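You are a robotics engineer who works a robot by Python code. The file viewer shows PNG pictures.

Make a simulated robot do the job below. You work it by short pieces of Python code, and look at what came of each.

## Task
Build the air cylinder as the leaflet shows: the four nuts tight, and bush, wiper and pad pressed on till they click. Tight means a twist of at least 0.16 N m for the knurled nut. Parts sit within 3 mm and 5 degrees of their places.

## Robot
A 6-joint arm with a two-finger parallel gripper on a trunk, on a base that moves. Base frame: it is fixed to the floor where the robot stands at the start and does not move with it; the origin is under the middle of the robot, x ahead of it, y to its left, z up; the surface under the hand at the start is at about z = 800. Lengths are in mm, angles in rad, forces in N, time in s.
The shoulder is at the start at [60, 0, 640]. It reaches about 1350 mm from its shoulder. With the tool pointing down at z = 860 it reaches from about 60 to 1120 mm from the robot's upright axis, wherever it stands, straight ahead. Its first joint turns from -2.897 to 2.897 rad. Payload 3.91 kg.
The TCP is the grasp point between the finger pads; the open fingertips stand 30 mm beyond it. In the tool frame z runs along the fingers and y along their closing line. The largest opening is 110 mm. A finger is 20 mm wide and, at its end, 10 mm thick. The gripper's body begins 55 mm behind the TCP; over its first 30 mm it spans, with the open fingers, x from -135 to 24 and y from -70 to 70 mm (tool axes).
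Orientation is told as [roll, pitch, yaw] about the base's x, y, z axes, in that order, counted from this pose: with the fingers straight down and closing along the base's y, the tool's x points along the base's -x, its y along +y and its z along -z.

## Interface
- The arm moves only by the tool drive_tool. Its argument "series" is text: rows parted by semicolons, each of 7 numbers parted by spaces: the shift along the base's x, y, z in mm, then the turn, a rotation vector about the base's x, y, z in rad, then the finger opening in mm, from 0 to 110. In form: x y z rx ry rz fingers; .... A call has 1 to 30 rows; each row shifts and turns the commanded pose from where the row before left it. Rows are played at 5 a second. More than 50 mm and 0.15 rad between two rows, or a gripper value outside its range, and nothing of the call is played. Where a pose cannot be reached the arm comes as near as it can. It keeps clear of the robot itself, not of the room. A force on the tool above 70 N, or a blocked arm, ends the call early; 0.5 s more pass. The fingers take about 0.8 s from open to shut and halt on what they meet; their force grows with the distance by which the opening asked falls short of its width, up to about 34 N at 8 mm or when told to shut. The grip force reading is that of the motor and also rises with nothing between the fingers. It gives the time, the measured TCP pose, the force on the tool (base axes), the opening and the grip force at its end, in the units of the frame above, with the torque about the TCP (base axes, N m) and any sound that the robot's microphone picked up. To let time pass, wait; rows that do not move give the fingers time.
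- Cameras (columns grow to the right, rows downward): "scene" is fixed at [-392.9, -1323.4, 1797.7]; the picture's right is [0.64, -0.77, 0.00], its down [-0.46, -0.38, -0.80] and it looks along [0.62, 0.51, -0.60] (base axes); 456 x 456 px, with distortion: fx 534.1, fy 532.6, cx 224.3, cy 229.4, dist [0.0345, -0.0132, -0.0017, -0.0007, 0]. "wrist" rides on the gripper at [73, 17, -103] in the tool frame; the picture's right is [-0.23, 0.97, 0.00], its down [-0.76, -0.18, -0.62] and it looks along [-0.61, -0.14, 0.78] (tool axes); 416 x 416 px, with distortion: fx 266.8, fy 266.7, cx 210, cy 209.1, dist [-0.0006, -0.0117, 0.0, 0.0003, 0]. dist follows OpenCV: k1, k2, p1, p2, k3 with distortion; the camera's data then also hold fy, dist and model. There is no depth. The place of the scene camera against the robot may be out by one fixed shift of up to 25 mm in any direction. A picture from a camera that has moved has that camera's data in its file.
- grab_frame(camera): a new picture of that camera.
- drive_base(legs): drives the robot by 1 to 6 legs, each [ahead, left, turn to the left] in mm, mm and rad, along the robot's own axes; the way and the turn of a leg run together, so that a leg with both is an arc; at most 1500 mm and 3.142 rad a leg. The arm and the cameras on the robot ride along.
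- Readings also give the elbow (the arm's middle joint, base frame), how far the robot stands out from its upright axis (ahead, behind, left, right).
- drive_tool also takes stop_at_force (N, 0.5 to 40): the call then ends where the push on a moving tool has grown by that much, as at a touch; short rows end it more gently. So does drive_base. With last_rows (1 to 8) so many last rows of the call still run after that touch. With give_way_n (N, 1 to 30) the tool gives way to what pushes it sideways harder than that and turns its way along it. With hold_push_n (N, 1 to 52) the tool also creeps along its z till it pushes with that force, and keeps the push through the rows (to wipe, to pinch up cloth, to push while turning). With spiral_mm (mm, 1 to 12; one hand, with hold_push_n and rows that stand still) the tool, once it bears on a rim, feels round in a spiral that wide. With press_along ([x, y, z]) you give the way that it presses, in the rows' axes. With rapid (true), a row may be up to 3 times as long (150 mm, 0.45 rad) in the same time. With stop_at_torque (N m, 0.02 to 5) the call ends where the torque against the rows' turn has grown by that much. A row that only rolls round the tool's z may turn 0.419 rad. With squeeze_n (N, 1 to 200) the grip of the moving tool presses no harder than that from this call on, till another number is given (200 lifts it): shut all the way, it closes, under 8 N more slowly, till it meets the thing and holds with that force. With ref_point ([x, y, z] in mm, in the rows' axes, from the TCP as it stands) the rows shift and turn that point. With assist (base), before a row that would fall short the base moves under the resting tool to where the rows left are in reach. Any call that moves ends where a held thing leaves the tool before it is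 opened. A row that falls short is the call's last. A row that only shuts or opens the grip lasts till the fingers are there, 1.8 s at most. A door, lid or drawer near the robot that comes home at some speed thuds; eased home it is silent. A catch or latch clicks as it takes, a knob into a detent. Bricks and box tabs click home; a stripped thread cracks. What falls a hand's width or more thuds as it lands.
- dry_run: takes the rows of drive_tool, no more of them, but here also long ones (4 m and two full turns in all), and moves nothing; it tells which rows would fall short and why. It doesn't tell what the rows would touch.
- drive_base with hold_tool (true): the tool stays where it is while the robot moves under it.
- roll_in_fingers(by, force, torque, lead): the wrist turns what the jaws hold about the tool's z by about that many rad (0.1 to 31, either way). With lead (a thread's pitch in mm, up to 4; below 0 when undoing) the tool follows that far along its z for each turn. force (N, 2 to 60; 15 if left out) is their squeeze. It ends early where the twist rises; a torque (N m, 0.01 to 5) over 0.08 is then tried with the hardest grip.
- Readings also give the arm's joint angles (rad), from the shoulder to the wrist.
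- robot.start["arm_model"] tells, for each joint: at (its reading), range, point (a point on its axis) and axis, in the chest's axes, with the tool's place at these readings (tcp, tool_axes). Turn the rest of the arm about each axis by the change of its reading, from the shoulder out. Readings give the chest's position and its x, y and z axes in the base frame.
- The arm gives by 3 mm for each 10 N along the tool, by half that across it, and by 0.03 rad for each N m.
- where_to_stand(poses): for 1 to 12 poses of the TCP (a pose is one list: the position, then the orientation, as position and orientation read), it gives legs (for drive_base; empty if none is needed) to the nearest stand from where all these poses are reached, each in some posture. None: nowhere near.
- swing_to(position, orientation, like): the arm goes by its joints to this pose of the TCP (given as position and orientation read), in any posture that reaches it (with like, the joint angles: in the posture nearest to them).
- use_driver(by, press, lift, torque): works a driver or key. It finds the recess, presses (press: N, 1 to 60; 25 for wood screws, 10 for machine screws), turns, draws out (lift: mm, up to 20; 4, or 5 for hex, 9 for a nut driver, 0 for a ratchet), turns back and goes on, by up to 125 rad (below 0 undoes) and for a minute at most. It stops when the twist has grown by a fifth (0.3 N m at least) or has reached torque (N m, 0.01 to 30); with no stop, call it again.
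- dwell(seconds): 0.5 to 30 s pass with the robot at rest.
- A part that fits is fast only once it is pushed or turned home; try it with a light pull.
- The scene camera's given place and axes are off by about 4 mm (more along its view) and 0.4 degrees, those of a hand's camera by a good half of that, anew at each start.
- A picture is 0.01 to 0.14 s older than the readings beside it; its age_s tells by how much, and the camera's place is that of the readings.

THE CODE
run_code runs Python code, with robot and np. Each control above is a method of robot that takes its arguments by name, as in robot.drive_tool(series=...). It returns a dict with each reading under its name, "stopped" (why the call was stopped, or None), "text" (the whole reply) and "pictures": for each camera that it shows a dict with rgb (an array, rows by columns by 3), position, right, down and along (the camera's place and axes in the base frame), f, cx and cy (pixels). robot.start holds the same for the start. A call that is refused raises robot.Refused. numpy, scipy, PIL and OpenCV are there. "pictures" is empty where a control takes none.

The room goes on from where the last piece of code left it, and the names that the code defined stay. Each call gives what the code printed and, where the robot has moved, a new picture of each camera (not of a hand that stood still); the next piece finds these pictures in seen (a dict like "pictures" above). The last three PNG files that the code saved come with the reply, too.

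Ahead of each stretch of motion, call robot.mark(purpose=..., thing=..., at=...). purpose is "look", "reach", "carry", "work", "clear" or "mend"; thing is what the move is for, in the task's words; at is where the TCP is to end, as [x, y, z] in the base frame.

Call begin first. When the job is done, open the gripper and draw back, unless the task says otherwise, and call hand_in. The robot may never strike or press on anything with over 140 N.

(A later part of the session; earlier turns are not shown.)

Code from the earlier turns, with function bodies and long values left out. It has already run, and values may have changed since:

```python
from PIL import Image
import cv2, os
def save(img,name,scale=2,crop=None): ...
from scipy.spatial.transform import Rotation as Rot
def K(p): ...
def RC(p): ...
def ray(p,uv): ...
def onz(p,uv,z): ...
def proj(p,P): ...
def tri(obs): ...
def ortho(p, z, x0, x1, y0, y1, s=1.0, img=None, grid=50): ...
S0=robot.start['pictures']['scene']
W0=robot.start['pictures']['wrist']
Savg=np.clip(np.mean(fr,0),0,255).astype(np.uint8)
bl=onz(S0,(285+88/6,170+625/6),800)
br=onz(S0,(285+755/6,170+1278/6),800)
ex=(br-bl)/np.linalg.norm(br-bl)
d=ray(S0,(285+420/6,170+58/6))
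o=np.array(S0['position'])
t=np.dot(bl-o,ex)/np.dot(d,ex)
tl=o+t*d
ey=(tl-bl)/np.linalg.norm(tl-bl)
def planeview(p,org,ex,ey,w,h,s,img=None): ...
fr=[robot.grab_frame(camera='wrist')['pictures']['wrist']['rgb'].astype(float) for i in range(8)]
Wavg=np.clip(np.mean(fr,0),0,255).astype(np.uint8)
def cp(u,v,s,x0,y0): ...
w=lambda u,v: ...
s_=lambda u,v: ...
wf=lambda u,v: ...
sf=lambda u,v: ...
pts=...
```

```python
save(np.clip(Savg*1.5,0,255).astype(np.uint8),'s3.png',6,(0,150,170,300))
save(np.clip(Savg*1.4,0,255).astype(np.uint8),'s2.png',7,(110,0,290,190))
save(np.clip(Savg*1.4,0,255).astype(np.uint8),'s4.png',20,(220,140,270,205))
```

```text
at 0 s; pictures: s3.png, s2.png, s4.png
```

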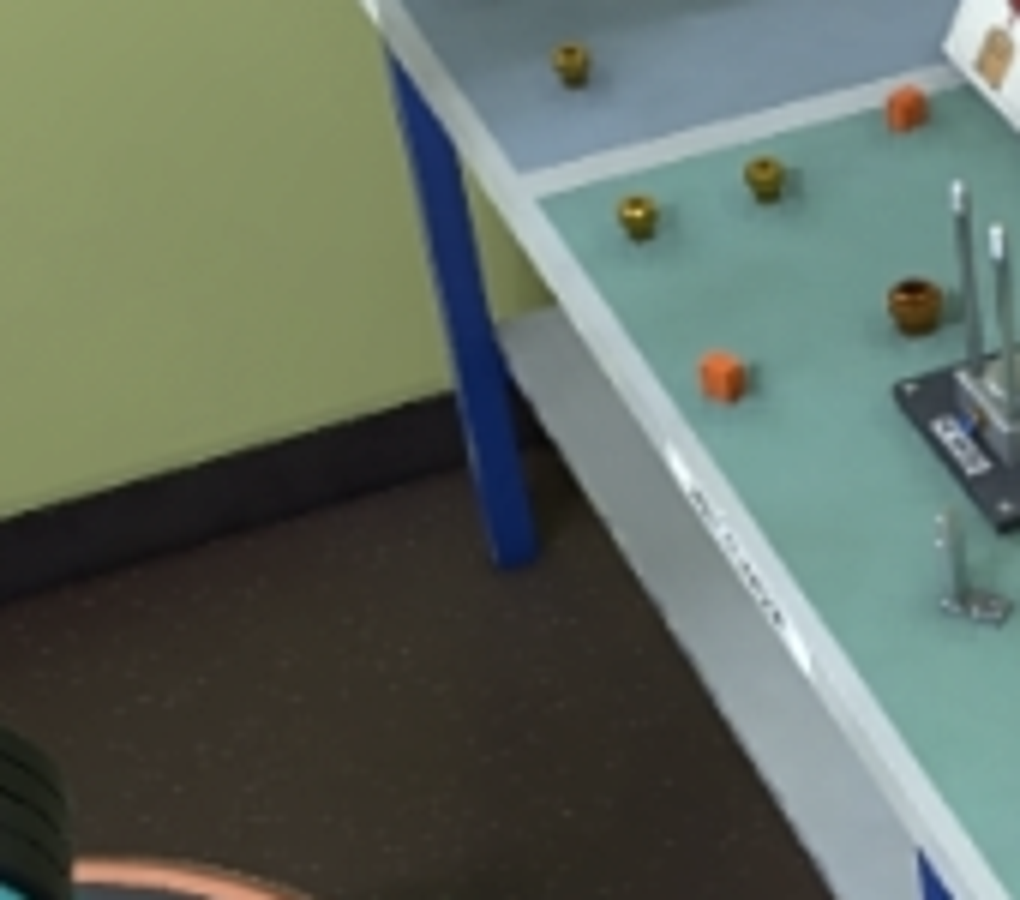

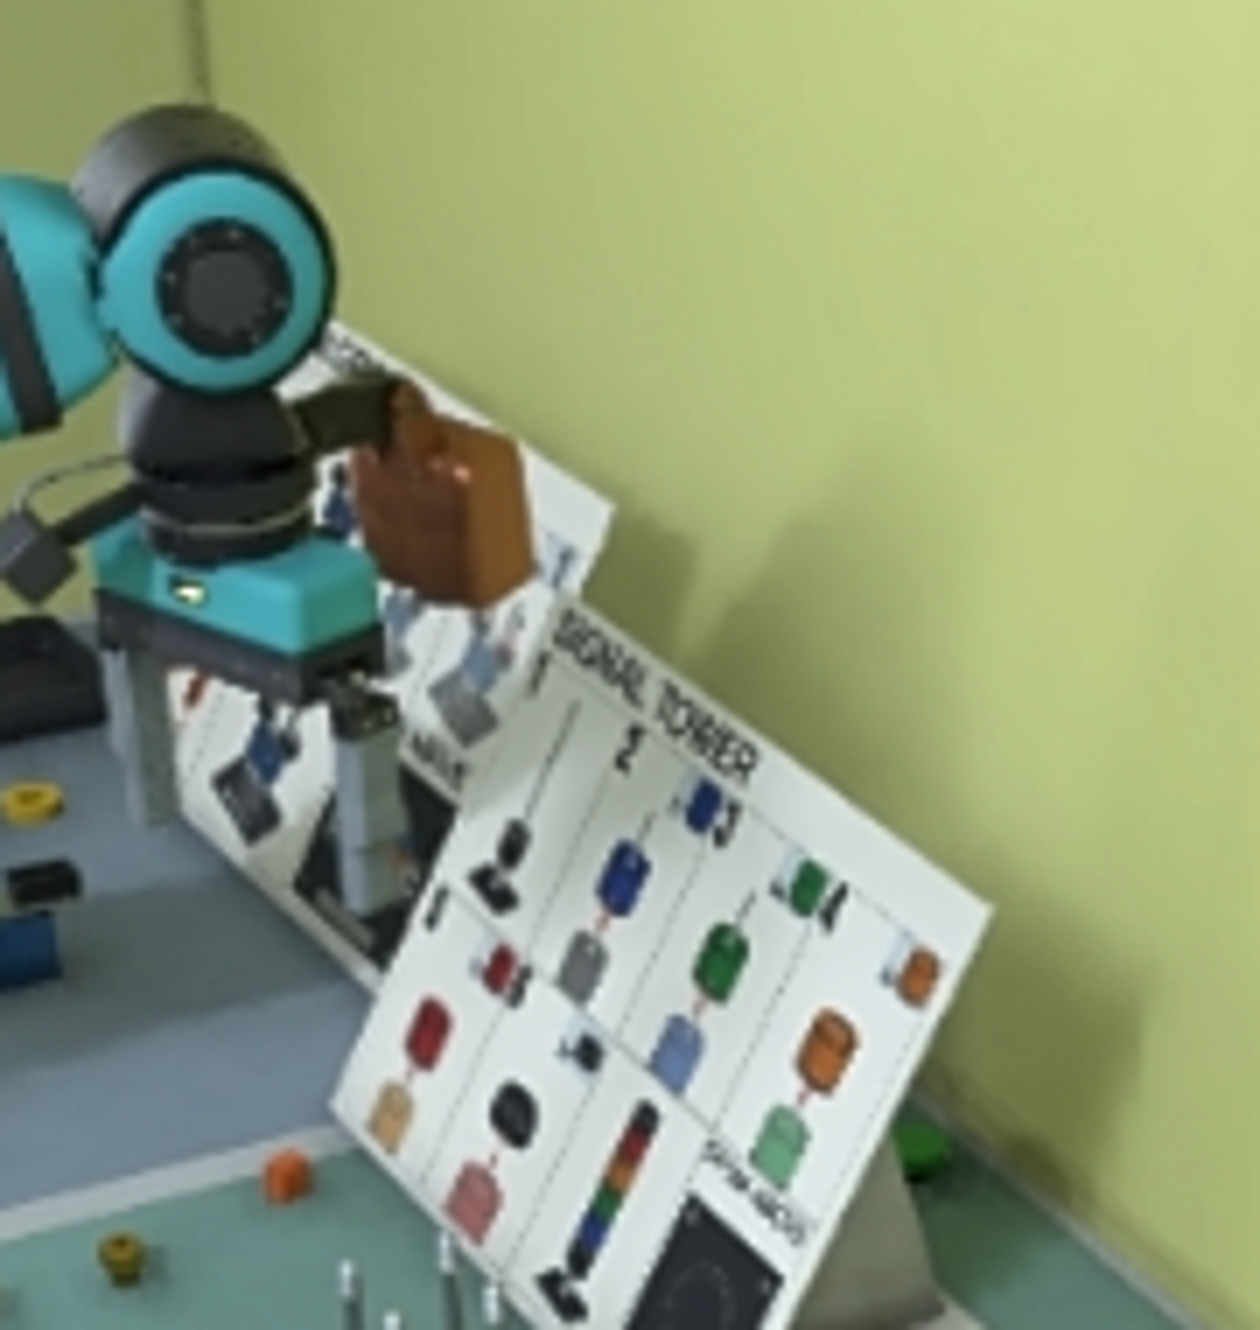

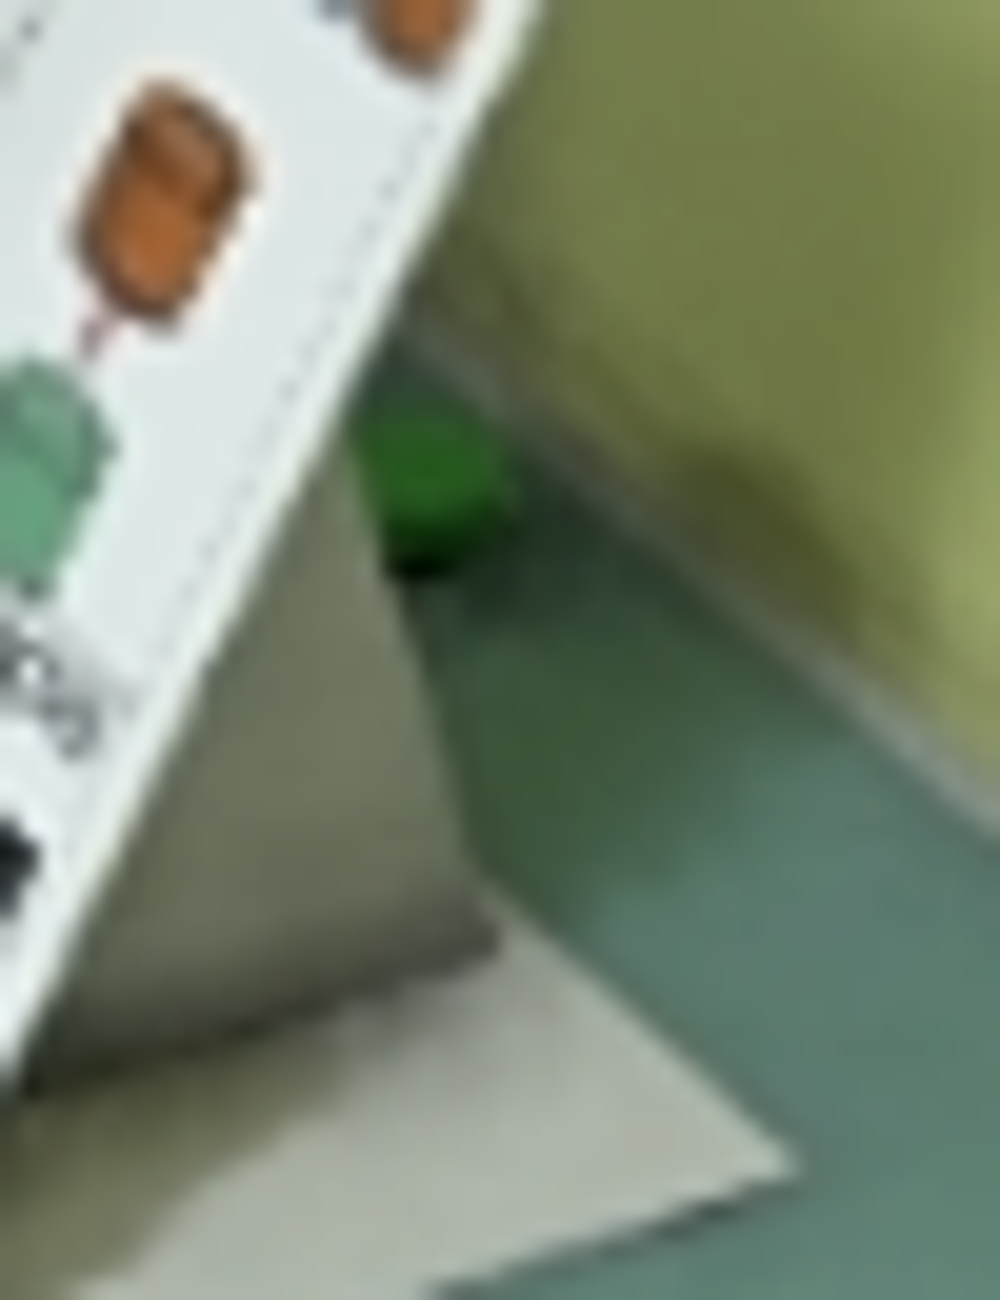

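```python
from scipy.optimize import least_squares
# scene-camera offset from common points (leaflet corner on the bench, screws ~ 808)
keys=list(pts)
def camS(x):
    p=dict(S0); p['position']=np.array(S0['position'])+x[:3]
    R=RC(S0)@Rot.from_rotvec(x[3:6]).as_matrix().T
    p['right'],p['down'],p['along']=R; return p
def Rtool(o): return Rot.from_euler('xyz',o).as_matrix()@np.diag([-1.,1,-1])
R0=Rtool(robot.start['orientation']);P0=np.array(robot.start['position'])
fing=[((24,-62,-55),cp(522,835,9,95,8)),((10,55,30),cp(325,995,9,95,8)),((-10,55,30),cp(358,985,9,95,8))]
def res(x):
    p=camS(x); r=[]
    for k in keys:
        if k in('tubetop','nutA','nutB'): continue
        X,e=tri([(W0,pts[k][0]),(p,pts[k][1])]); r+=list(np.ravel(e)/0.4)
        if k=='leafBR': r.append((X[2]-802)/2)
    for q,uv in fing[1:]: r+=list((proj(p,P0+R0@np.array(q))[0]-uv)/0.7)
    return np.r_[r,x[:3]/15,x[3:]/0.005]
sol=least_squares(res,np.zeros(6),x_scale=[1,1,1,.001,.001,.001]); print(sol.x.round(4),sol.cost)
SC=camS(sol.x)
for k in keys:
    X,e=tri([(W0,pts[k][0]),(SC,pts[k][1])]); print(k,X.round(1),np.round(e,1).tolist())
# bench direction from front edge
a=onz(SC,cp(540,200,6,0,150),800); b=onz(SC,sf(441,777),800); print(a,b)
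el=(a-b)/np.linalg.norm(a-b); ed=np.array([el[1],-el[0],0]); print(ed,el,np.degrees(np.arctan2(ed[1],ed[0])))
dl=lambda P:np.array([np.dot(P,ed),np.dot(P,el),P[2]])
print('front',dl(a),dl(b))
for uv in [(420,175),(950,625)]: print('back edge',dl(onz(SC,cp(*uv,7,180,130),800)))
for uv in [(265,612),(400,620)]: print('back edge w',dl(onz(W0,wf(*uv),800)))
f1=onz(SC,cp(0,603,6,0,150),0);f2=onz(SC,cp(455,470,6,0,150),0); print('left wall',dl(f1),dl(f2))
def onplane(p,uv,n,c):
    d=ray(p,uv);o=np.array(p['position']);return o+d*(c-o@n)/(d@n)
for uv in [(195,5),(203,95)]:
    for c in (0,12): print('corner',dl(onplane(SC,cp(*uv,7,110,0),el,dl(f2)[1]+c)))
print('left end',dl(onz(SC,cp(55,350,7,25,55),800)))
BR=onz(SC,cp(212,588,7,180,130),800);BL=onz(SC,cp(330,1105,7,110,0),800)
print('leaf ST',dl(BR),dl(BL),dl(onplane(SC,cp(993,908,7,110,0),el,dl(BR)[1])),dl(onplane(SC,cp(565,595,7,110,0),el,dl(BL)[1])))
print('base sheet',dl(onz(SC,cp(800,1170,20,220,140),801)),'prop',dl(onz(SC,cp(500,945,20,220,140),802)))
print('pad',dl(onz(SC,cp(428,465,20,220,140),818)))
bl=onz(SC,cp(88,625,6,285,170),800);print('leaf AC',dl(bl),dl(onplane(SC,cp(420,58,6,285,170),el,dl(bl)[1])))
print('tube',dl(np.array([742,-758,800.])))
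print('leaf3',dl(onz(SC,cp(180,810,7,110,0),800)),dl(onz(SC,cp(375,995,7,110,0),800)))
```

```text
[ 8.710e-02 -4.199e-01 -4.066e-01 -7.000e-04  4.000e-04 -5.000e-04] 92.1447441431045
scrFR [ 483.1 -373.2  815.6] [[-0.2, 0.7], [-0.3, 0.1]]
scrFL [ 527.2 -260.6  814.3] [[0.1, -0.2], [0.1, -0.0]]
scrBR [ 569.5 -408.9  813.8] [[-0.4, 1.8], [-0.9, 0.5]]
scrBL [ 612.1 -295.   814.6] [[-0.1, 0.4], [-0.2, 0.1]]
rodFR [ 517.3 -346.7  954.9] [[-0.2, 0.6], [-0.2, 0.1]]
rodFL [ 534.1 -303.4  954.8] [[-0.2, 0.6], [-0.2, 0.1]]
rodBR [ 559.8 -363.2  954.4] [[-0.2, 0.7], [-0.3, 0.2]]
rodBL [ 576.4 -320.4  955.3] [[-0.1, 0.4], [-0.1, 0.1]]
boss [ 548.  -333.3  844.3] [[-0.4, 1.4], [-0.6, 0.2]]
bush [ 578.8 -212.5  830. ] [[-0.0, 0.1], [-0.0, 0.0]]
pistontop [ 496.6 -464.   936.2] [[-0.2, 1.6], [-0.6, 0.3]]
orange [ 591.2 -516.8  841. ] [[-0.2, 1.6], [-0.7, 0.5]]
green [ 587.6 -632.4  840.7] [[-0.2, 2.3], [-1.1, 0.9]]
nutA [545.7 -23.  823. ] [[1.0, -1.0], [0.4, 0.0]]
nutB [616.6 -51.3 826.9] [[0.7, -0.8], [0.4, -0.0]]
leafBR [ 650.3 -397.1  809.6] [[-0.2, 1.2], [-0.6, 0.4]]
tubetop [ 738.1 -751.9  884.8] [[-0.3, 2.4], [-1.0, 1.4]]
[535.18138908  57.17262429 800.        ] [ 279.39272595 -605.00727471  800.        ]
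[ 0.9328235  -0.36033361  0.        ] [ 3.60333615e-01  9.32823502e-01 -1.60152482e-16] -21.12068585023488
front [478.62855927 246.17581203 800.        ] [ 478.62855927 -463.69041397  800.        ]
back edge [1040.78474328  166.31832634  800.        ]
back edge [1038.10624467 -312.97919025  800.        ]
back edge w [1038.82477616 -298.27172389  800.        ]
back edge w [1031.81083805 -161.38230697  800.        ]
left wall [ 1.50381686e+02  1.12655863e+03 -2.27373675e-13] [ 555.99221956 1125.46015291    0.        ]
corner [1048.39270595 1125.46015291 1144.44586092]
corner [1052.89074276 1137.46015291 1141.31456521]
corner [1047.95281547 1125.46015291 1087.68439376]
corner [1052.44874241 1137.46015291 1084.28084928]
left end [ 463.85987579 1005.97431153  800.        ]
leaf ST [ 758.66235485 -123.04420515  800.        ] [756.22041793 299.4756959  800.        ] [ 906.57919974 -123.04420515 1063.16121088] [ 908.57456618  299.4756959  1055.85512325]
base sheet [ 946.44189546 -126.00471155  801.        ] prop [937.88305964 -42.19128099 802.        ]
pad [997.15114548  82.89269343 818.        ]
leaf AC [ 839.63738609 -502.89443704  800.        ] [ 987.76611408 -502.89443704 1064.71311766]
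tube [ 965.28791849 -439.71267256  800.        ]
leaf3 [823.33392705 683.93712338 800.        ] [829.07396517 403.44040734 800.        ]
at 0 s; pictures: none, as the robot has not moved
```

```python
def ray(p,uv):
    xd=(uv[0]-p['cx'])/p['f']; yd=(uv[1]-p['cy'])/p.get('fy',p['f']); k1,k2,p1,p2,k3=[float(a) for a in p['dist']]
    x,y=xd,yd
    for i in range(12):
        r2=x*x+y*y; g=1+k1*r2+k2*r2*r2+k3*r2**3
        x,y=(xd-2*p1*x*y-p2*(r2+2*x*x))/g,(yd-p1*(r2+2*y*y)-2*p2*x*y)/g
    d=RC(p).T@np.array([x,y,1.]); return d/np.linalg.norm(d)
def tri(obs):
    A=np.zeros((3,3));b=np.zeros(3)
    for p,uv in obs:
        d=ray(p,uv);M=np.eye(3)-np.outer(d,d);A+=M;b+=M@np.array(p['position'])
    X=np.linalg.solve(A,b)
    return X,[proj(p,X)[0]-uv for p,uv in obs]
sol=least_squares(res,np.zeros(6),x_scale=[1,1,1,.001,.001,.001]); print(sol.x.round(4),sol.cost)
SC=camS(sol.x)
for k in keys:
    X,e=tri([(W0,pts[k][0]),(SC,pts[k][1])]); print(k,X.round(1),np.round(e,1).tolist())
a=onz(SC,cp(540,200,6,0,150),800); b=onz(SC,sf(441,777),800)
el=(a-b)/np.linalg.norm(a-b); ed=np.array([el[1],-el[0],0]); print(ed,el,np.degrees(np.arctan2(ed[1],ed[0])))
print('front',dl(a),dl(b))
for uv in [(420,175),(950,625)]: print('back edge',dl(onz(SC,cp(*uv,7,180,130),800)))
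for uv in [(265,612),(400,620)]: print('back edge w',dl(onz(W0,wf(*uv),800)))
f1=onz(SC,cp(0,603,6,0,150),0);f2=onz(SC,cp(455,470,6,0,150),0); print('left wall',dl(f1),dl(f2))
for uv in [(195,5),(203,95)]:
    for c in (0,12): print('corner',dl(onplane(SC,cp(*uv,7,110,0),el,dl(f2)[1]+c)))
BR=onz(SC,cp(212,588,7,180,130),800);BL=onz(SC,cp(330,1105,7,110,0),800)
print('leaf ST',dl(BR),dl(BL),dl(onplane(SC,cp(993,908,7,110,0),el,dl(BR)[1])),dl(onplane(SC,cp(565,595,7,110,0),el,dl(BL)[1])))
print('base sheet',dl(onz(SC,cp(800,1170,20,220,140),801)),'prop',dl(onz(SC,cp(500,945,20,220,140),802)))
print('pad',dl(onz(SC,cp(428,465,20,220,140),818)))
bl=onz(SC,cp(88,625,6,285,170),800);print('leaf AC',dl(bl),dl(onplane(SC,cp(420,58,6,285,170),el,dl(bl)[1])))
print('tube',dl(np.array([742,-758,800.])))
print('leaf3',dl(onz(SC,cp(180,810,7,110,0),800)),dl(onz(SC,cp(375,995,7,110,0),800)))
```

```text
[-6.0386  1.8115 -5.3115  0.0062  0.0071 -0.0111] 14.798682950235987
scrFR [ 482.4 -373.3  810.7] [[0.1, -0.3], [0.1, -0.0]]
scrFL [ 527.6 -260.   809.1] [[0.3, -0.7], [0.3, -0.1]]
scrBR [ 569.5 -409.4  807.8] [[-0.2, 0.7], [-0.3, 0.2]]
scrBL [ 613.6 -294.7  808.1] [[0.1, -0.2], [0.1, -0.0]]
rodFR [ 517.8 -347.3  949.7] [[0.0, -0.1], [0.0, -0.0]]
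rodFL [ 535.2 -303.6  949.3] [[-0.0, 0.2], [-0.1, 0.0]]
rodBR [ 560.8 -364.   948.7] [[0.0, -0.2], [0.1, -0.0]]
rodBL [ 578.1 -320.8  949.3] [[0.1, -0.3], [0.1, -0.1]]
boss [ 548.5 -333.4  838.6] [[-0.2, 0.6], [-0.3, 0.1]]
bush [ 580.4 -211.4  824.1] [[0.0, -0.1], [0.0, -0.0]]
pistontop [ 495.8 -465.4  931.3] [[-0.0, 0.1], [-0.0, 0.0]]
orange [ 590.7 -518.3  835. ] [[-0.0, 0.0], [-0.0, 0.0]]
green [ 586.2 -634.4  834.7] [[-0.0, 0.3], [-0.2, 0.1]]
nutA [547.1 -22.1 820.2] [[0.3, -0.3], [0.2, 0.0]]
nutB [619.4 -49.1 821.5] [[0.3, -0.3], [0.2, -0.0]]
leafBR [ 651.4 -397.8  802.6] [[-0.0, 0.2], [-0.1, 0.1]]
tubetop [ 737.5 -755.2  877.8] [[-0.0, 0.0], [-0.0, 0.0]]
[ 0.92840252 -0.37157606  0.        ] [0.37157606 0.92840252 0.        ] -21.812849818149942
front [477.02587496 249.38815574 800.        ] [ 477.02587496 -461.98446443  800.        ]
back edge [1033.5525804   162.33686633  800.        ]
back edge [1029.84567052 -315.70627865  800.        ]
back edge w [1042.35217023 -285.70070012  800.        ]
back edge w [1033.68508604 -148.90600197  800.        ]
left wall [ 1.41088698e+02  1.14194310e+03 -2.27373675e-13] [ 546.94699971 1136.4217053     0.        ]
corner [1051.21660533 1136.4217053  1139.90491551]
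corner [1055.66243759 1148.4217053  1136.78748883]
corner [1050.1903352 1136.4217053 1083.0842835]
corner [1054.63126416 1148.4217053  1079.69538003]
leaf ST [ 754.62139467 -123.81032245  800.        ] [752.67684867 299.26019369 800.        ] [ 904.54199387 -123.81032245 1059.91281925] [ 907.06539856  299.26019369 1053.18151529]
base sheet [ 939.99636097 -128.57046574  801.        ] prop [931.71759743 -44.83577939 802.        ]
pad [990.42822857  79.23245056 818.        ]
leaf AC [ 834.08879472 -503.39883337  800.        ] [ 984.20538501 -503.39883337 1060.65183876]
tube [ 970.52931997 -428.01967137  800.        ]
leaf3 [819.65064688 684.33565137 800.        ] [824.94333687 402.53914777 800.        ]
at 0 s; pictures: none, as the robot has not moved
```

```python
def boxpts(lo,hi,st=6):
    ax=[np.linspace(a,b,max(2,int(np.ceil((b-a)/st))+1)) for a,b in zip(lo,hi)]
    G=np.stack(np.meshgrid(*ax,indexing='ij'),-1).reshape(-1,3)
    m=((G==np.array(lo))|(G==np.array(hi))).any(1); return G[m]
def boxedges(lo,hi):
    import itertools
    C=[np.array(c,float) for c in itertools.product(*zip(lo,hi))]
    return [(a,b) for i,a in enumerate(C) for b in C[i+1:] if (a!=b).sum()==1]
CAMR=np.array([[-0.23,0.97,0],[-0.76,-0.18,-0.62],[-0.61,-0.14,0.78]]); CAMP=np.array([73,17,-103.])
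def overlay(p,segs,name,crop,s,img=None,gain=1.2):
    im=Image.fromarray(np.clip((p['rgb'] if img is None else img)*float(gain),0,255).astype(np.uint8)).crop(crop); im=np.array(im.resize((int(im.width*s),int(im.height*s)),Image.BICUBIC))
    for seg in segs:
        col=(255,0,255)
        if isinstance(seg,dict): col=seg['c']; seg=seg['p']
        uv=(proj(p,np.array(seg))+.5-np.array(crop[:2]))*s-.5
        if len(uv)==1: cv2.drawMarker(im,tuple(np.round(uv[0]).astype(int).tolist()),col,cv2.MARKER_CROSS,10,1)
        else: cv2.polylines(im,[np.round(uv*16).astype(np.int32)],False,col,1,cv2.LINE_AA,4)
    if name: Image.fromarray(im).save(name)
    return im
segs=[]
for lo,hi in [((-24,-62,-105),(24,62,-55)),((-135,-30,-140),(-100,30,-70)),((-10,55,-55),(10,70,30)),((-10,-70,-55),(10,-55,30))]:
    segs+=[[P0+R0@a,P0+R0@b] for a,b in boxedges(lo,hi)]
segs+=[[P0+R0@(CAMP+a@CAMR),P0+R0@(CAMP+b@CAMR)] for a,b in boxedges((-13,-13,-26),(13,13,0))]
segs+=[[P0+R0@np.array([0,0,-205.])]]
overlay(SC,segs,'s3.png',(95,8,205,140),9,Savg,1.4);
```

```text
at 0 s; pictures: s3.png
```

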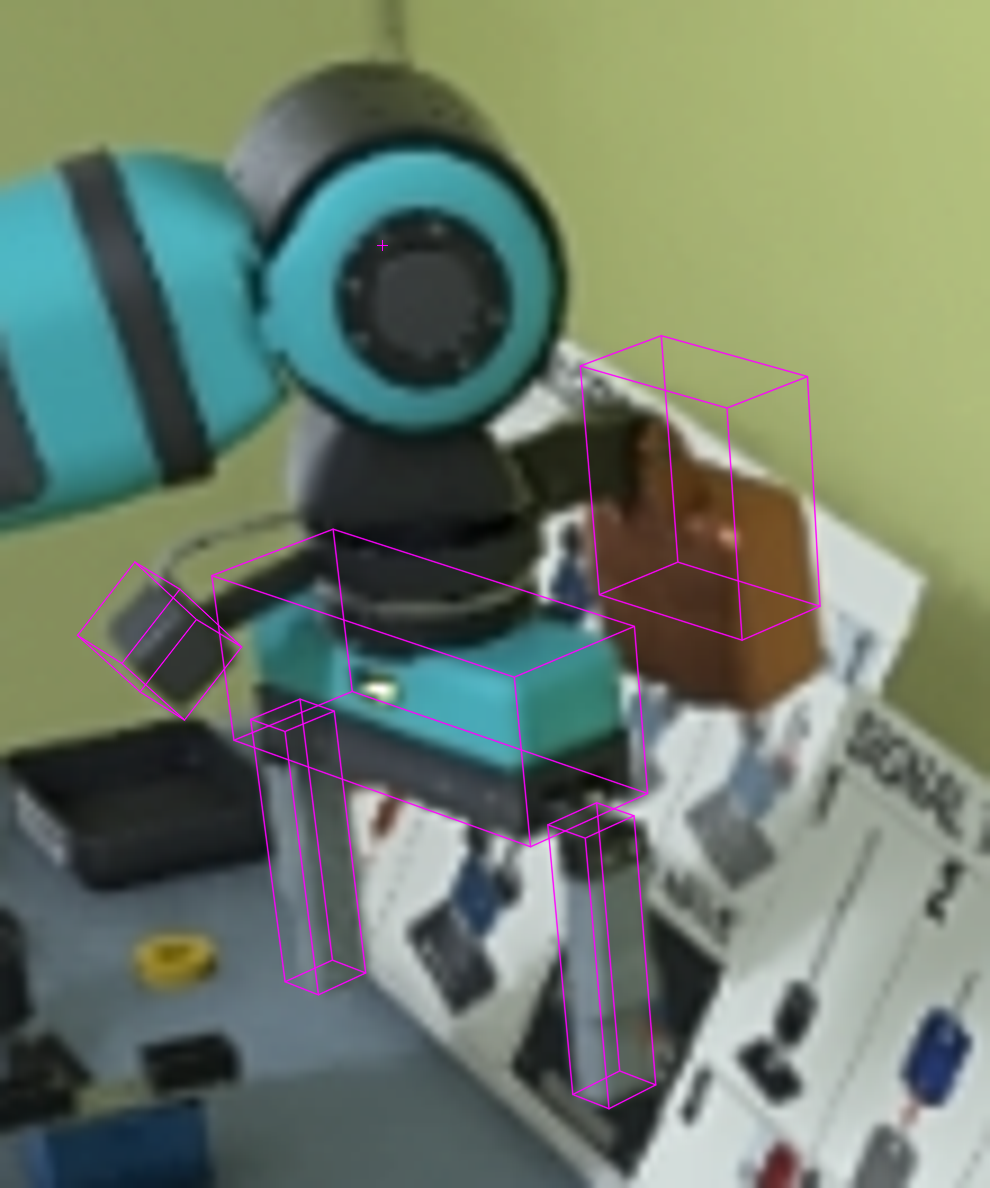

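```python
BY=np.arctan2(ed[1],ed[0])
def B(d,l,z): return d*ed+l*el+np.array([0,0,z*1.])
def Rz(a): return Rot.from_rotvec([0,0,a]).as_matrix()
def Ry(a): return Rot.from_rotvec([0,a,0]).as_matrix()
def Rx(a): return Rot.from_rotvec([a,0,0]).as_matrix()
D0=np.diag([-1.,1,-1])
def ori(yaw,tilt=0,roll=0): # deg; yaw in base frame; tilt>0 leans the hand's top to the box side
    return Rz(np.radians(yaw))@Ry(np.radians(tilt))@Rx(np.radians(roll))@D0
def eul(R): return Rot.from_matrix(R@D0).as_euler('xyz')
SH=np.array([60.6,-0.9,639.])
def handpts(w):
    h=w/2
    P={'fing':np.vstack([boxpts((-10,h,8),(10,h+10,30),4),boxpts((-10,-h-10,8),(10,-h,30),4),boxpts((-10,h,-55),(10,h+15,8),5),boxpts((-10,-h-15,-55),(10,-h,8),5)]),
       'body':boxpts((-24,-58,-100),(24,58,-55)),'box':boxpts((-138,-45,-135),(-85,35,-52)),
       'cam':CAMP+boxpts((-14,-14,-28),(14,14,2),5)@CAMR}
    return P
def armspheres(P,R,sh=None):
    sh=SH if sh is None else sh
    Wc=P+R@np.array([0,0,-205.]); v=Wc-sh; r=np.hypot(v[0],v[1]); u=np.array([v[0]/r,v[1]/r,0]); D=np.linalg.norm(v)
    a=np.arctan2(v[2],r)+np.arccos(np.clip((595**2+D*D-549**2)/(2*595*D),-1,1)); E=sh+595*(u*np.cos(a)+np.array([0,0,np.sin(a)]))
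    f=(Wc-E)/549; n=np.cross(np.cross(u,[0,0,1.]),f); 
    if n[2]<0:n=-n
    E2=E+46*n
    S=[(Wc,62),(P+R@np.array([0,0,-150.]),38),(P+R@np.array([0,0,-120.]),36)]
    S+=[(Wc+(E2-Wc)*t,52) for t in np.linspace(0.1,1,19)]
    return S
def sdbox(Q,c,h,Rm=np.eye(3)):
    q=np.abs((Q-c)@Rm)-h; return np.linalg.norm(np.maximum(q,0),axis=1)+np.minimum(q.max(1),0)
def sdcyl(Q,c,r,z0,z1):
    a=np.hypot(Q[:,0]-c[0],Q[:,1]-c[1])-r; b=np.abs(Q[:,2]-(z0+z1)/2)-(z1-z0)/2
    return np.hypot(np.maximum(a,0),np.maximum(b,0))+np.minimum(np.maximum(a,b),0)
def leaf(d0,l0,l1):
    def f(Q):
        q=np.stack([Q@ed,Q@el,Q[:,2]],1); u=np.array([150,0,261.]);L=np.linalg.norm(u);u/=L
        Rm=np.stack([u,[0,1,0],np.cross(u,[0,1,0])],1)
        a=sdbox(q,np.array([d0+76,(l0+l1)/2,930.]),np.array([L/2,(l1-l0)/2,3]),Rm)
        b=sdbox(q,np.array([d0+135,(l0+l1)/2,880.]),np.array([45,(l1-l0)/2-78,80]))
        return np.minimum(a,b)
    return f
OBS={'wall':lambda Q:1048-Q@ed,'table':lambda Q:np.where(Q@ed>470,Q[:,2]-800,np.hypot(470-Q@ed,np.maximum(Q[:,2]-800,0))),
 'leafST':leaf(754,-125,300),'leafAC':leaf(834,-925,-503),'leaf3':leaf(822,262,685),
 'orange':lambda Q:sdcyl(Q,(591,-518),26,800,840),'green':lambda Q:sdcyl(Q,(586,-634),26,800,840),
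 'piston':lambda Q:np.minimum(sdcyl(Q,(496,-466),9,800,933),sdcyl(Q,(496,-466),25,800,812)),
 'assy':lambda Q:sdcyl(Q,(548,-334),38,800,950)}
br2=onz(SC,cp(800,715,7,180,130),802); print('bracket2',br2,dl(br2))
OBS['br2']=lambda Q:sdcyl(Q,br2+np.array([5,5,0]),22,800,865)
OBS['br1']=lambda Q:sdcyl(Q,(425,-410),25,800,865)
def clear(P,R,w,skip=(),sh=None):
    out={}
    H={k:P+v@R.T for k,v in handpts(w).items()}; S=armspheres(P,R,sh); C=np.array([s[0] for s in S]); r=np.array([s[1] for s in S])
    for n,f in OBS.items():
        if n in skip: continue
        for k,v in H.items(): out[n+'/'+k]=f(v).min()
        out[n+'/arm']=(f(C)-r).min()
    return out
def worst(o,n=4): return [(k,round(float(v),1)) for k,v in sorted(o.items(),key=lambda a:a[1])[:n]]
tube=np.array([739,-756,878.])
for yaw,tilt in [(68,0),(68,10),(68,15),(68,20),(85,5),(85,10),(100,0),(105,0),(110,0),(90,10)]:
    print(yaw,tilt,worst(clear(tube+[0,0,3],ori(yaw,tilt),80)))
```

```text
bracket2 [ 738.13902395 -661.04261427  802.        ] [ 930.91773679 -339.43883675  802.        ]
68 0 [('leafAC/cam', -2.7), ('leafAC/arm', 18.9), ('wall/arm', 19.0), ('wall/body', 22.9)]
68 10 [('leafAC/cam', -2.1), ('wall/arm', 18.9), ('wall/body', 22.9), ('wall/fing', 25.9)]
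68 15 [('leafAC/cam', 5.6), ('wall/arm', 18.8), ('wall/body', 22.8), ('wall/fing', 25.9)]
68 20 [('leafAC/cam', 18.3), ('wall/arm', 18.8), ('wall/body', 22.8), ('wall/fing', 25.9)]
85 5 [('leafAC/cam', -3.0), ('wall/body', 19.9), ('wall/arm', 24.2), ('wall/fing', 25.3)]
85 10 [('leafAC/cam', -2.4), ('wall/body', 21.4), ('wall/fing', 25.1), ('wall/arm', 29.3)]
100 0 [('leafAC/cam', 15.6), ('leafAC/arm', 18.9), ('wall/arm', 19.0), ('wall/body', 19.1)]
105 0 [('leafAC/arm', 18.9), ('wall/arm', 19.0), ('wall/body', 20.2), ('leafAC/cam', 21.7)]
110 0 [('leafAC/arm', 18.9), ('wall/arm', 19.0), ('wall/cam', 19.1), ('leafAC/body', 19.2)]
90 10 [('leafAC/cam', -1.7), ('wall/body', 21.9), ('wall/fing', 25.8), ('wall/arm', 32.2)]
at 0 s; pictures: none, as the robot has not moved
```

```python
from scipy.spatial.transform import Slerp
from scipy.interpolate import PchipInterpolator
ST={'P':P0.copy(),'R':ori(0),'w':110.,'r':robot.start}
LOG=[]
def plan(wps,v=40.,wv=0.13,vend=None,start=None):
    # wps: list of (P,R,w); None keeps the value. Smooth, eased rows.
    P,R,w=start if start else (ST['P'],ST['R'],ST['w'])
    Ps=[np.array(P,float)];Rs=[R];Ws=[w]
    for q in wps:
        Ps.append(Ps[-1] if q[0] is None else np.array(q[0],float)); Rs.append(Rs[-1] if len(q)<2 or q[1] is None else q[1]); Ws.append(Ws[-1] if len(q)<3 or q[2] is None else q[2])
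    vs=v if np.ndim(v) else [v]*len(wps)
    c=[0]
    for i in range(len(wps)):
        c.append(c[-1]+max(np.linalg.norm(Ps[i+1]-Ps[i])/vs[i],Rot.from_matrix(Rs[i+1]@Rs[i].T).magnitude()/wv,0.3))
    c=np.array(c); f=PchipInterpolator(c,np.array(Ps)) if len(c)>2 else (lambda t:Ps[0]+np.outer(t/c[-1],Ps[1]-Ps[0])); sl=Slerp(c,Rot.from_matrix(np.array(Rs)))
    n=int(np.ceil(c[-1]+1.0))
    while True:
        sp=np.ones(n)
        if n>=4: sp[0]=0.5; sp[-1]=0.4
        if n>=7: sp[1]=0.9; sp[-2]=0.75; sp[-1]=0.3
        t=np.clip(np.cumsum(sp)/sp.sum()*c[-1],0,c[-1]); Q=f(t); RR=sl(t).as_matrix(); W=np.interp(t,c,Ws)
        dP=np.diff(np.vstack([Ps[0],Q]),axis=0); Rp=np.concatenate([[Rs[0]],RR[:-1]]); dR=Rot.from_matrix(RR@Rp.transpose(0,2,1)).as_rotvec()
        if np.linalg.norm(dP,axis=1).max()<49.5 and np.linalg.norm(dR,axis=1).max()<0.148: break
        n+=1
    return dict(Q=Q,R=RR,W=W,rows=np.c_[dP,dR,W])
def ser(rows): return '; '.join('%.3f %.3f %.3f %.5f %.5f %.5f %.2f'%tuple(r) for r in rows)
def check(pl,skip=(),n=4,sh=None):
    o={}
    for Q,R,w in zip(pl['Q'],pl['R'],pl['W']):
        for k,v in clear(Q,R,w,skip,sh).items(): o[k]=min(o.get(k,1e9),v)
    print(len(pl['Q']),'rows; clear',worst(o,n)); return min(o.values())
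def note(r,show=True):
    ST['r']=r
    if show: print('t',r['t'],'P',r['position'],'o',r['orientation'],'F',r['force'],'M',r['moment'],'w',r['gripper_width'],'g',r['grasp_force'],'| stop:',r['stopped'],{k:v for k,v in r.items() if k not in robot.start and k!='pictures'})
    if r.get('pictures') and 'wrist' in r['pictures']:
        p=dict(r['pictures']['wrist']); p['tcp']=np.array(r['position']); p['Rt']=Rtool(r['orientation']); p['w']=r['gripper_width']; LOG.append(p)
def sync():
    r=ST['r']; ST['P']=np.array(r['position'],float); ST['R']=Rtool(r['orientation'])
def run(pl,show=True,**kw):
    rows=pl['rows'] if isinstance(pl,dict) else np.array(pl,float)
    for i in range(0,len(rows),30):
        rr=rows[i:i+30]; r=robot.drive_tool(series=ser(rr),**kw)
        for q in rr: ST['P']=ST['P']+q[:3]; ST['R']=Rot.from_rotvec(q[3:6]).as_matrix()@ST['R']
        ST['w']=rr[-1][6]; note(r,show)
        if r['stopped']: sync(); break
    if show: print('   meas-cmd',(np.array(r['position'])-ST['P']).round(2),Rot.from_matrix(Rtool(r['orientation'])@ST['R'].T).as_rotvec().round(4))
    return r
def shot(cam='wrist',n=4):
    rs=[robot.grab_frame(camera=cam) for i in range(n)]
    p=dict(rs[-1]['pictures'][cam]); p['rgb']=np.clip(np.mean([r['pictures'][cam]['rgb'].astype(float) for r in rs],0)+.5,0,255).astype(np.uint8)
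    if cam=='scene':
        q=dict(SC); q['rgb']=p['rgb']; return q
    r=rs[-1] if 'position' in rs[-1] else ST['r']
    p['tcp']=np.array(r['position']); p['Rt']=Rtool(r['orientation']); p['w']=r['gripper_width']; return p
Rb=ori(105); xh=Rb[:,0]
pl=plan([(tube-170*xh+[-40,0,200],ori(80),95),(tube-90*xh+[0,0,95],Rb,85),(tube-48*xh+[0,0,42],Rb,85)],v=[42,35,25])
if check(pl)>10:
    print(robot.dry_run(series=ser(pl['rows']))['text'])
    robot.mark(purpose='reach',thing='barrel',at=pl['Q'][-1].tolist())
    r=run(pl); print(r['text'])
    W1=shot(); save(W1['rgb'],'w.png',2.5); S1=shot('scene'); save(S1['rgb'],'s.png',5,(200,70,400,290))
```

```text
19 rows; clear [('leafAC/cam', 13.9), ('br2/fing', 30.5), ('wall/arm', 47.8), ('wall/body', 48.9)]
every row is in reach
t 5.0 P [725.9, -708.3, 921.0] o [-0.001, -0.001, 1.829] F [0.7, 0.2, 0.0] M [0.0, 0.02, 0.04] w 85.8 g 0.0 | stop: None {"joints allow a turn about the tool's z of": [5.585, -0.349]}
   meas-cmd [-0.68  1.34  1.  ] [ 0.0012 -0.0007 -0.0036]
t: 5.0
position: [725.9, -708.3, 921.0]
orientation: [-0.001, -0.001, 1.829]
force: [0.7, 0.2, 0.0]
moment: [0.0, 0.02, 0.04]
gripper_width: 85.8
grasp_force: 0.0
joint angles: [0.817, 0.71, 0.0, 0.81, 0.002, 1.618, -2.646]
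elbow: [347.7, -306.2, 1060.1]
joints allow a turn about the tool's z of: [5.585, -0.349]
robot x, y, heading: [-3.1, 0.1, -0.001]
stands out: [787.0, 305.0, 305.0, 809.0]
chest position: [62.9, -2.3, 639.4]
chest axes: [[1.0, 0.0, -0.0044], [0.0, 1.0, 0.0037], [0.0044, -0.0037, 1.0]]
at 5 s; pictures: scene, wrist, w.png, s.png
```

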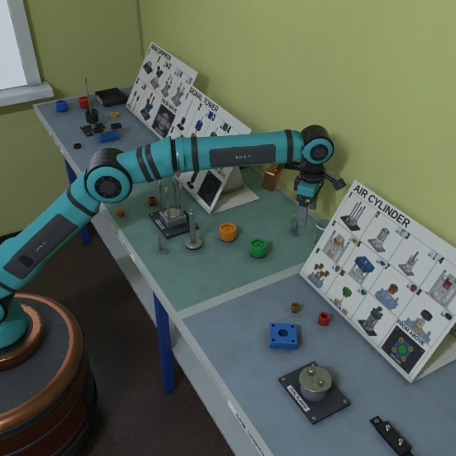

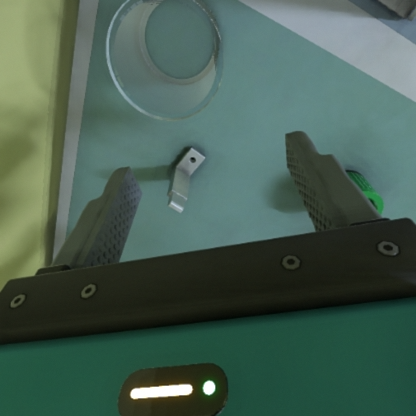

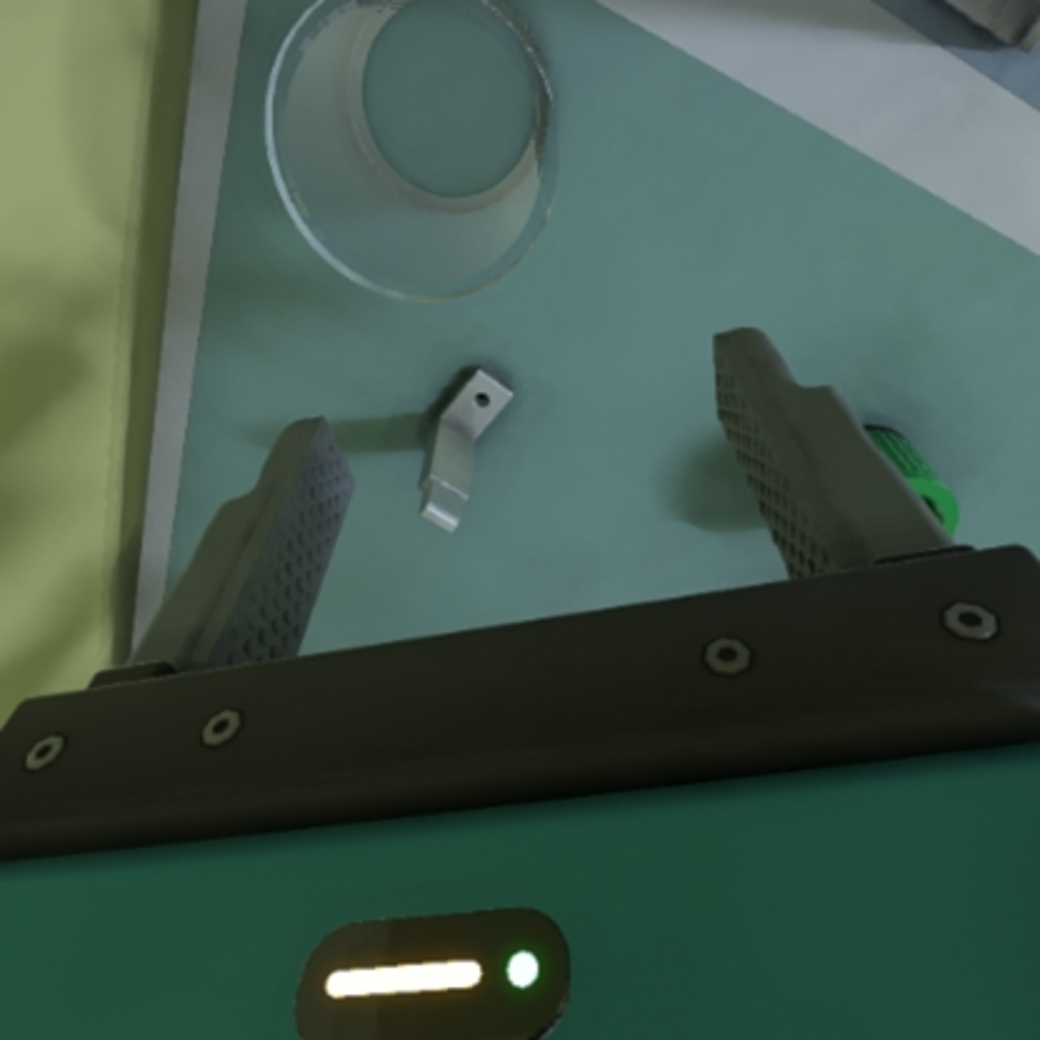

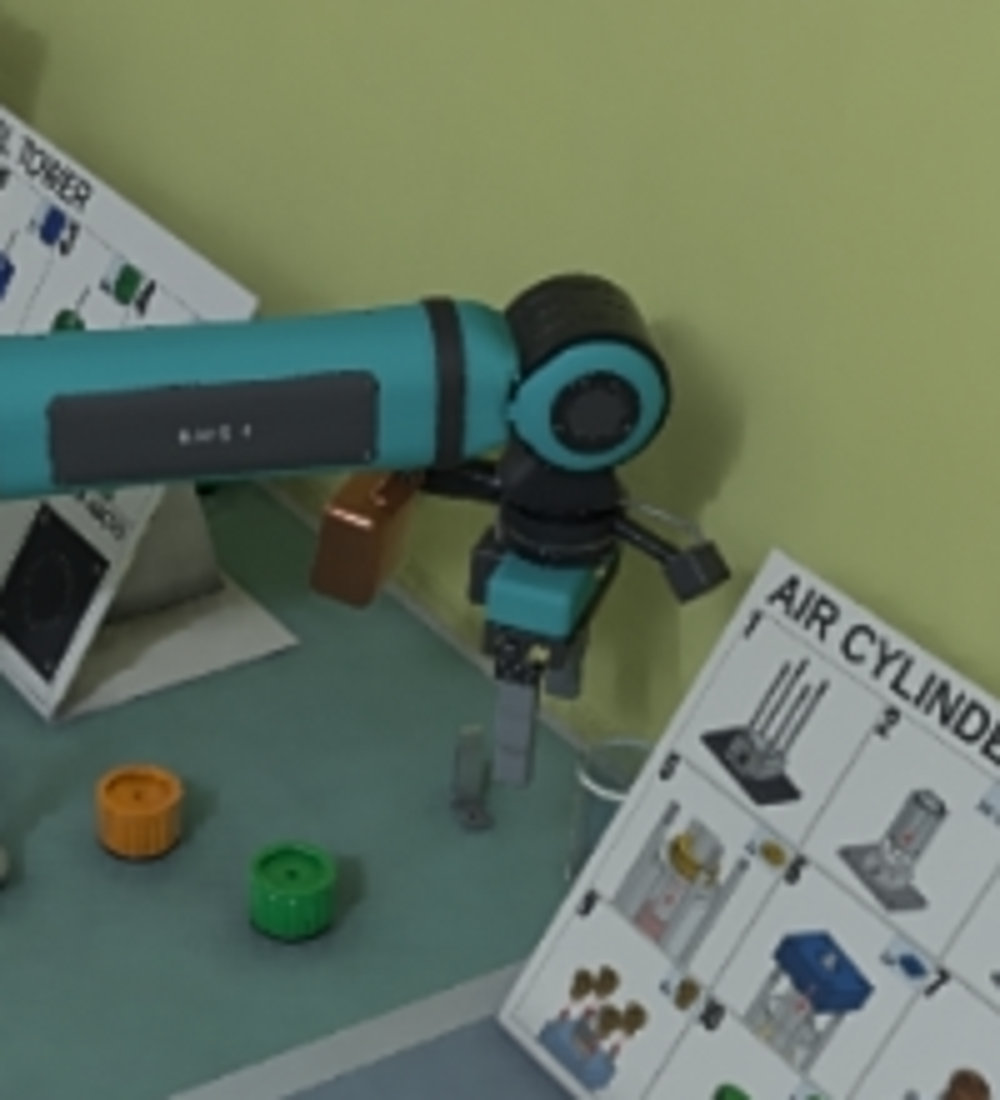

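```python
def circ(c,r,n=60,Rm=np.eye(3)):
    a=np.linspace(0,2*np.pi,n+1); return np.array(c,float)+np.stack([r*np.cos(a),r*np.sin(a),0*a],1)@Rm.T
def fitcirc2d(Q):
    A=np.c_[2*Q[:,0],2*Q[:,1],np.ones(len(Q))]; s=np.linalg.lstsq(A,(Q[:,:2]**2).sum(1),rcond=None)[0]; r=np.sqrt(s[2]+s[0]**2+s[1]**2)
    return s[:2],r,np.hypot(Q[:,0]-s[0],Q[:,1]-s[1])-r
def circz(p,uvs,z):
    c,r,e=fitcirc2d(np.array([onz(p,uv,z) for uv in uvs])); return np.r_[c,z].round(2),round(2*r,2),round(float(e.std()),2)
def fsegs(p):
    h=p['w']/2; T=lambda q:p['tcp']+p['Rt']@np.array(q,float)
    return [[T((10,s*h,-40)),T((10,s*h,30)),T((-10,s*h,30)),T((-10,s*h,-40))] for s in(1,-1)]
W0a=dict(W0);W0a['rgb']=Wavg;W0a['tcp']=P0;W0a['Rt']=R0;W0a['w']=110.3
a=overlay(W1,fsegs(W1),None,(95,150,160,230),8,gain=1.6);b=overlay(W1,fsegs(W1),None,(270,120,335,200),8,gain=1.6)
c=overlay(W0a,fsegs(W0a),None,(75,160,140,240),8);d=overlay(W0a,fsegs(W0a),None,(295,115,360,195),8)
Image.fromarray(np.vstack([np.hstack([a,b]),np.hstack([c,d])])).save('f.png')
overlay(W1,[],'w.png',(95,0,240,130),8,gain=1.5);
```

```text
at 5 s; pictures: f.png, w.png
```

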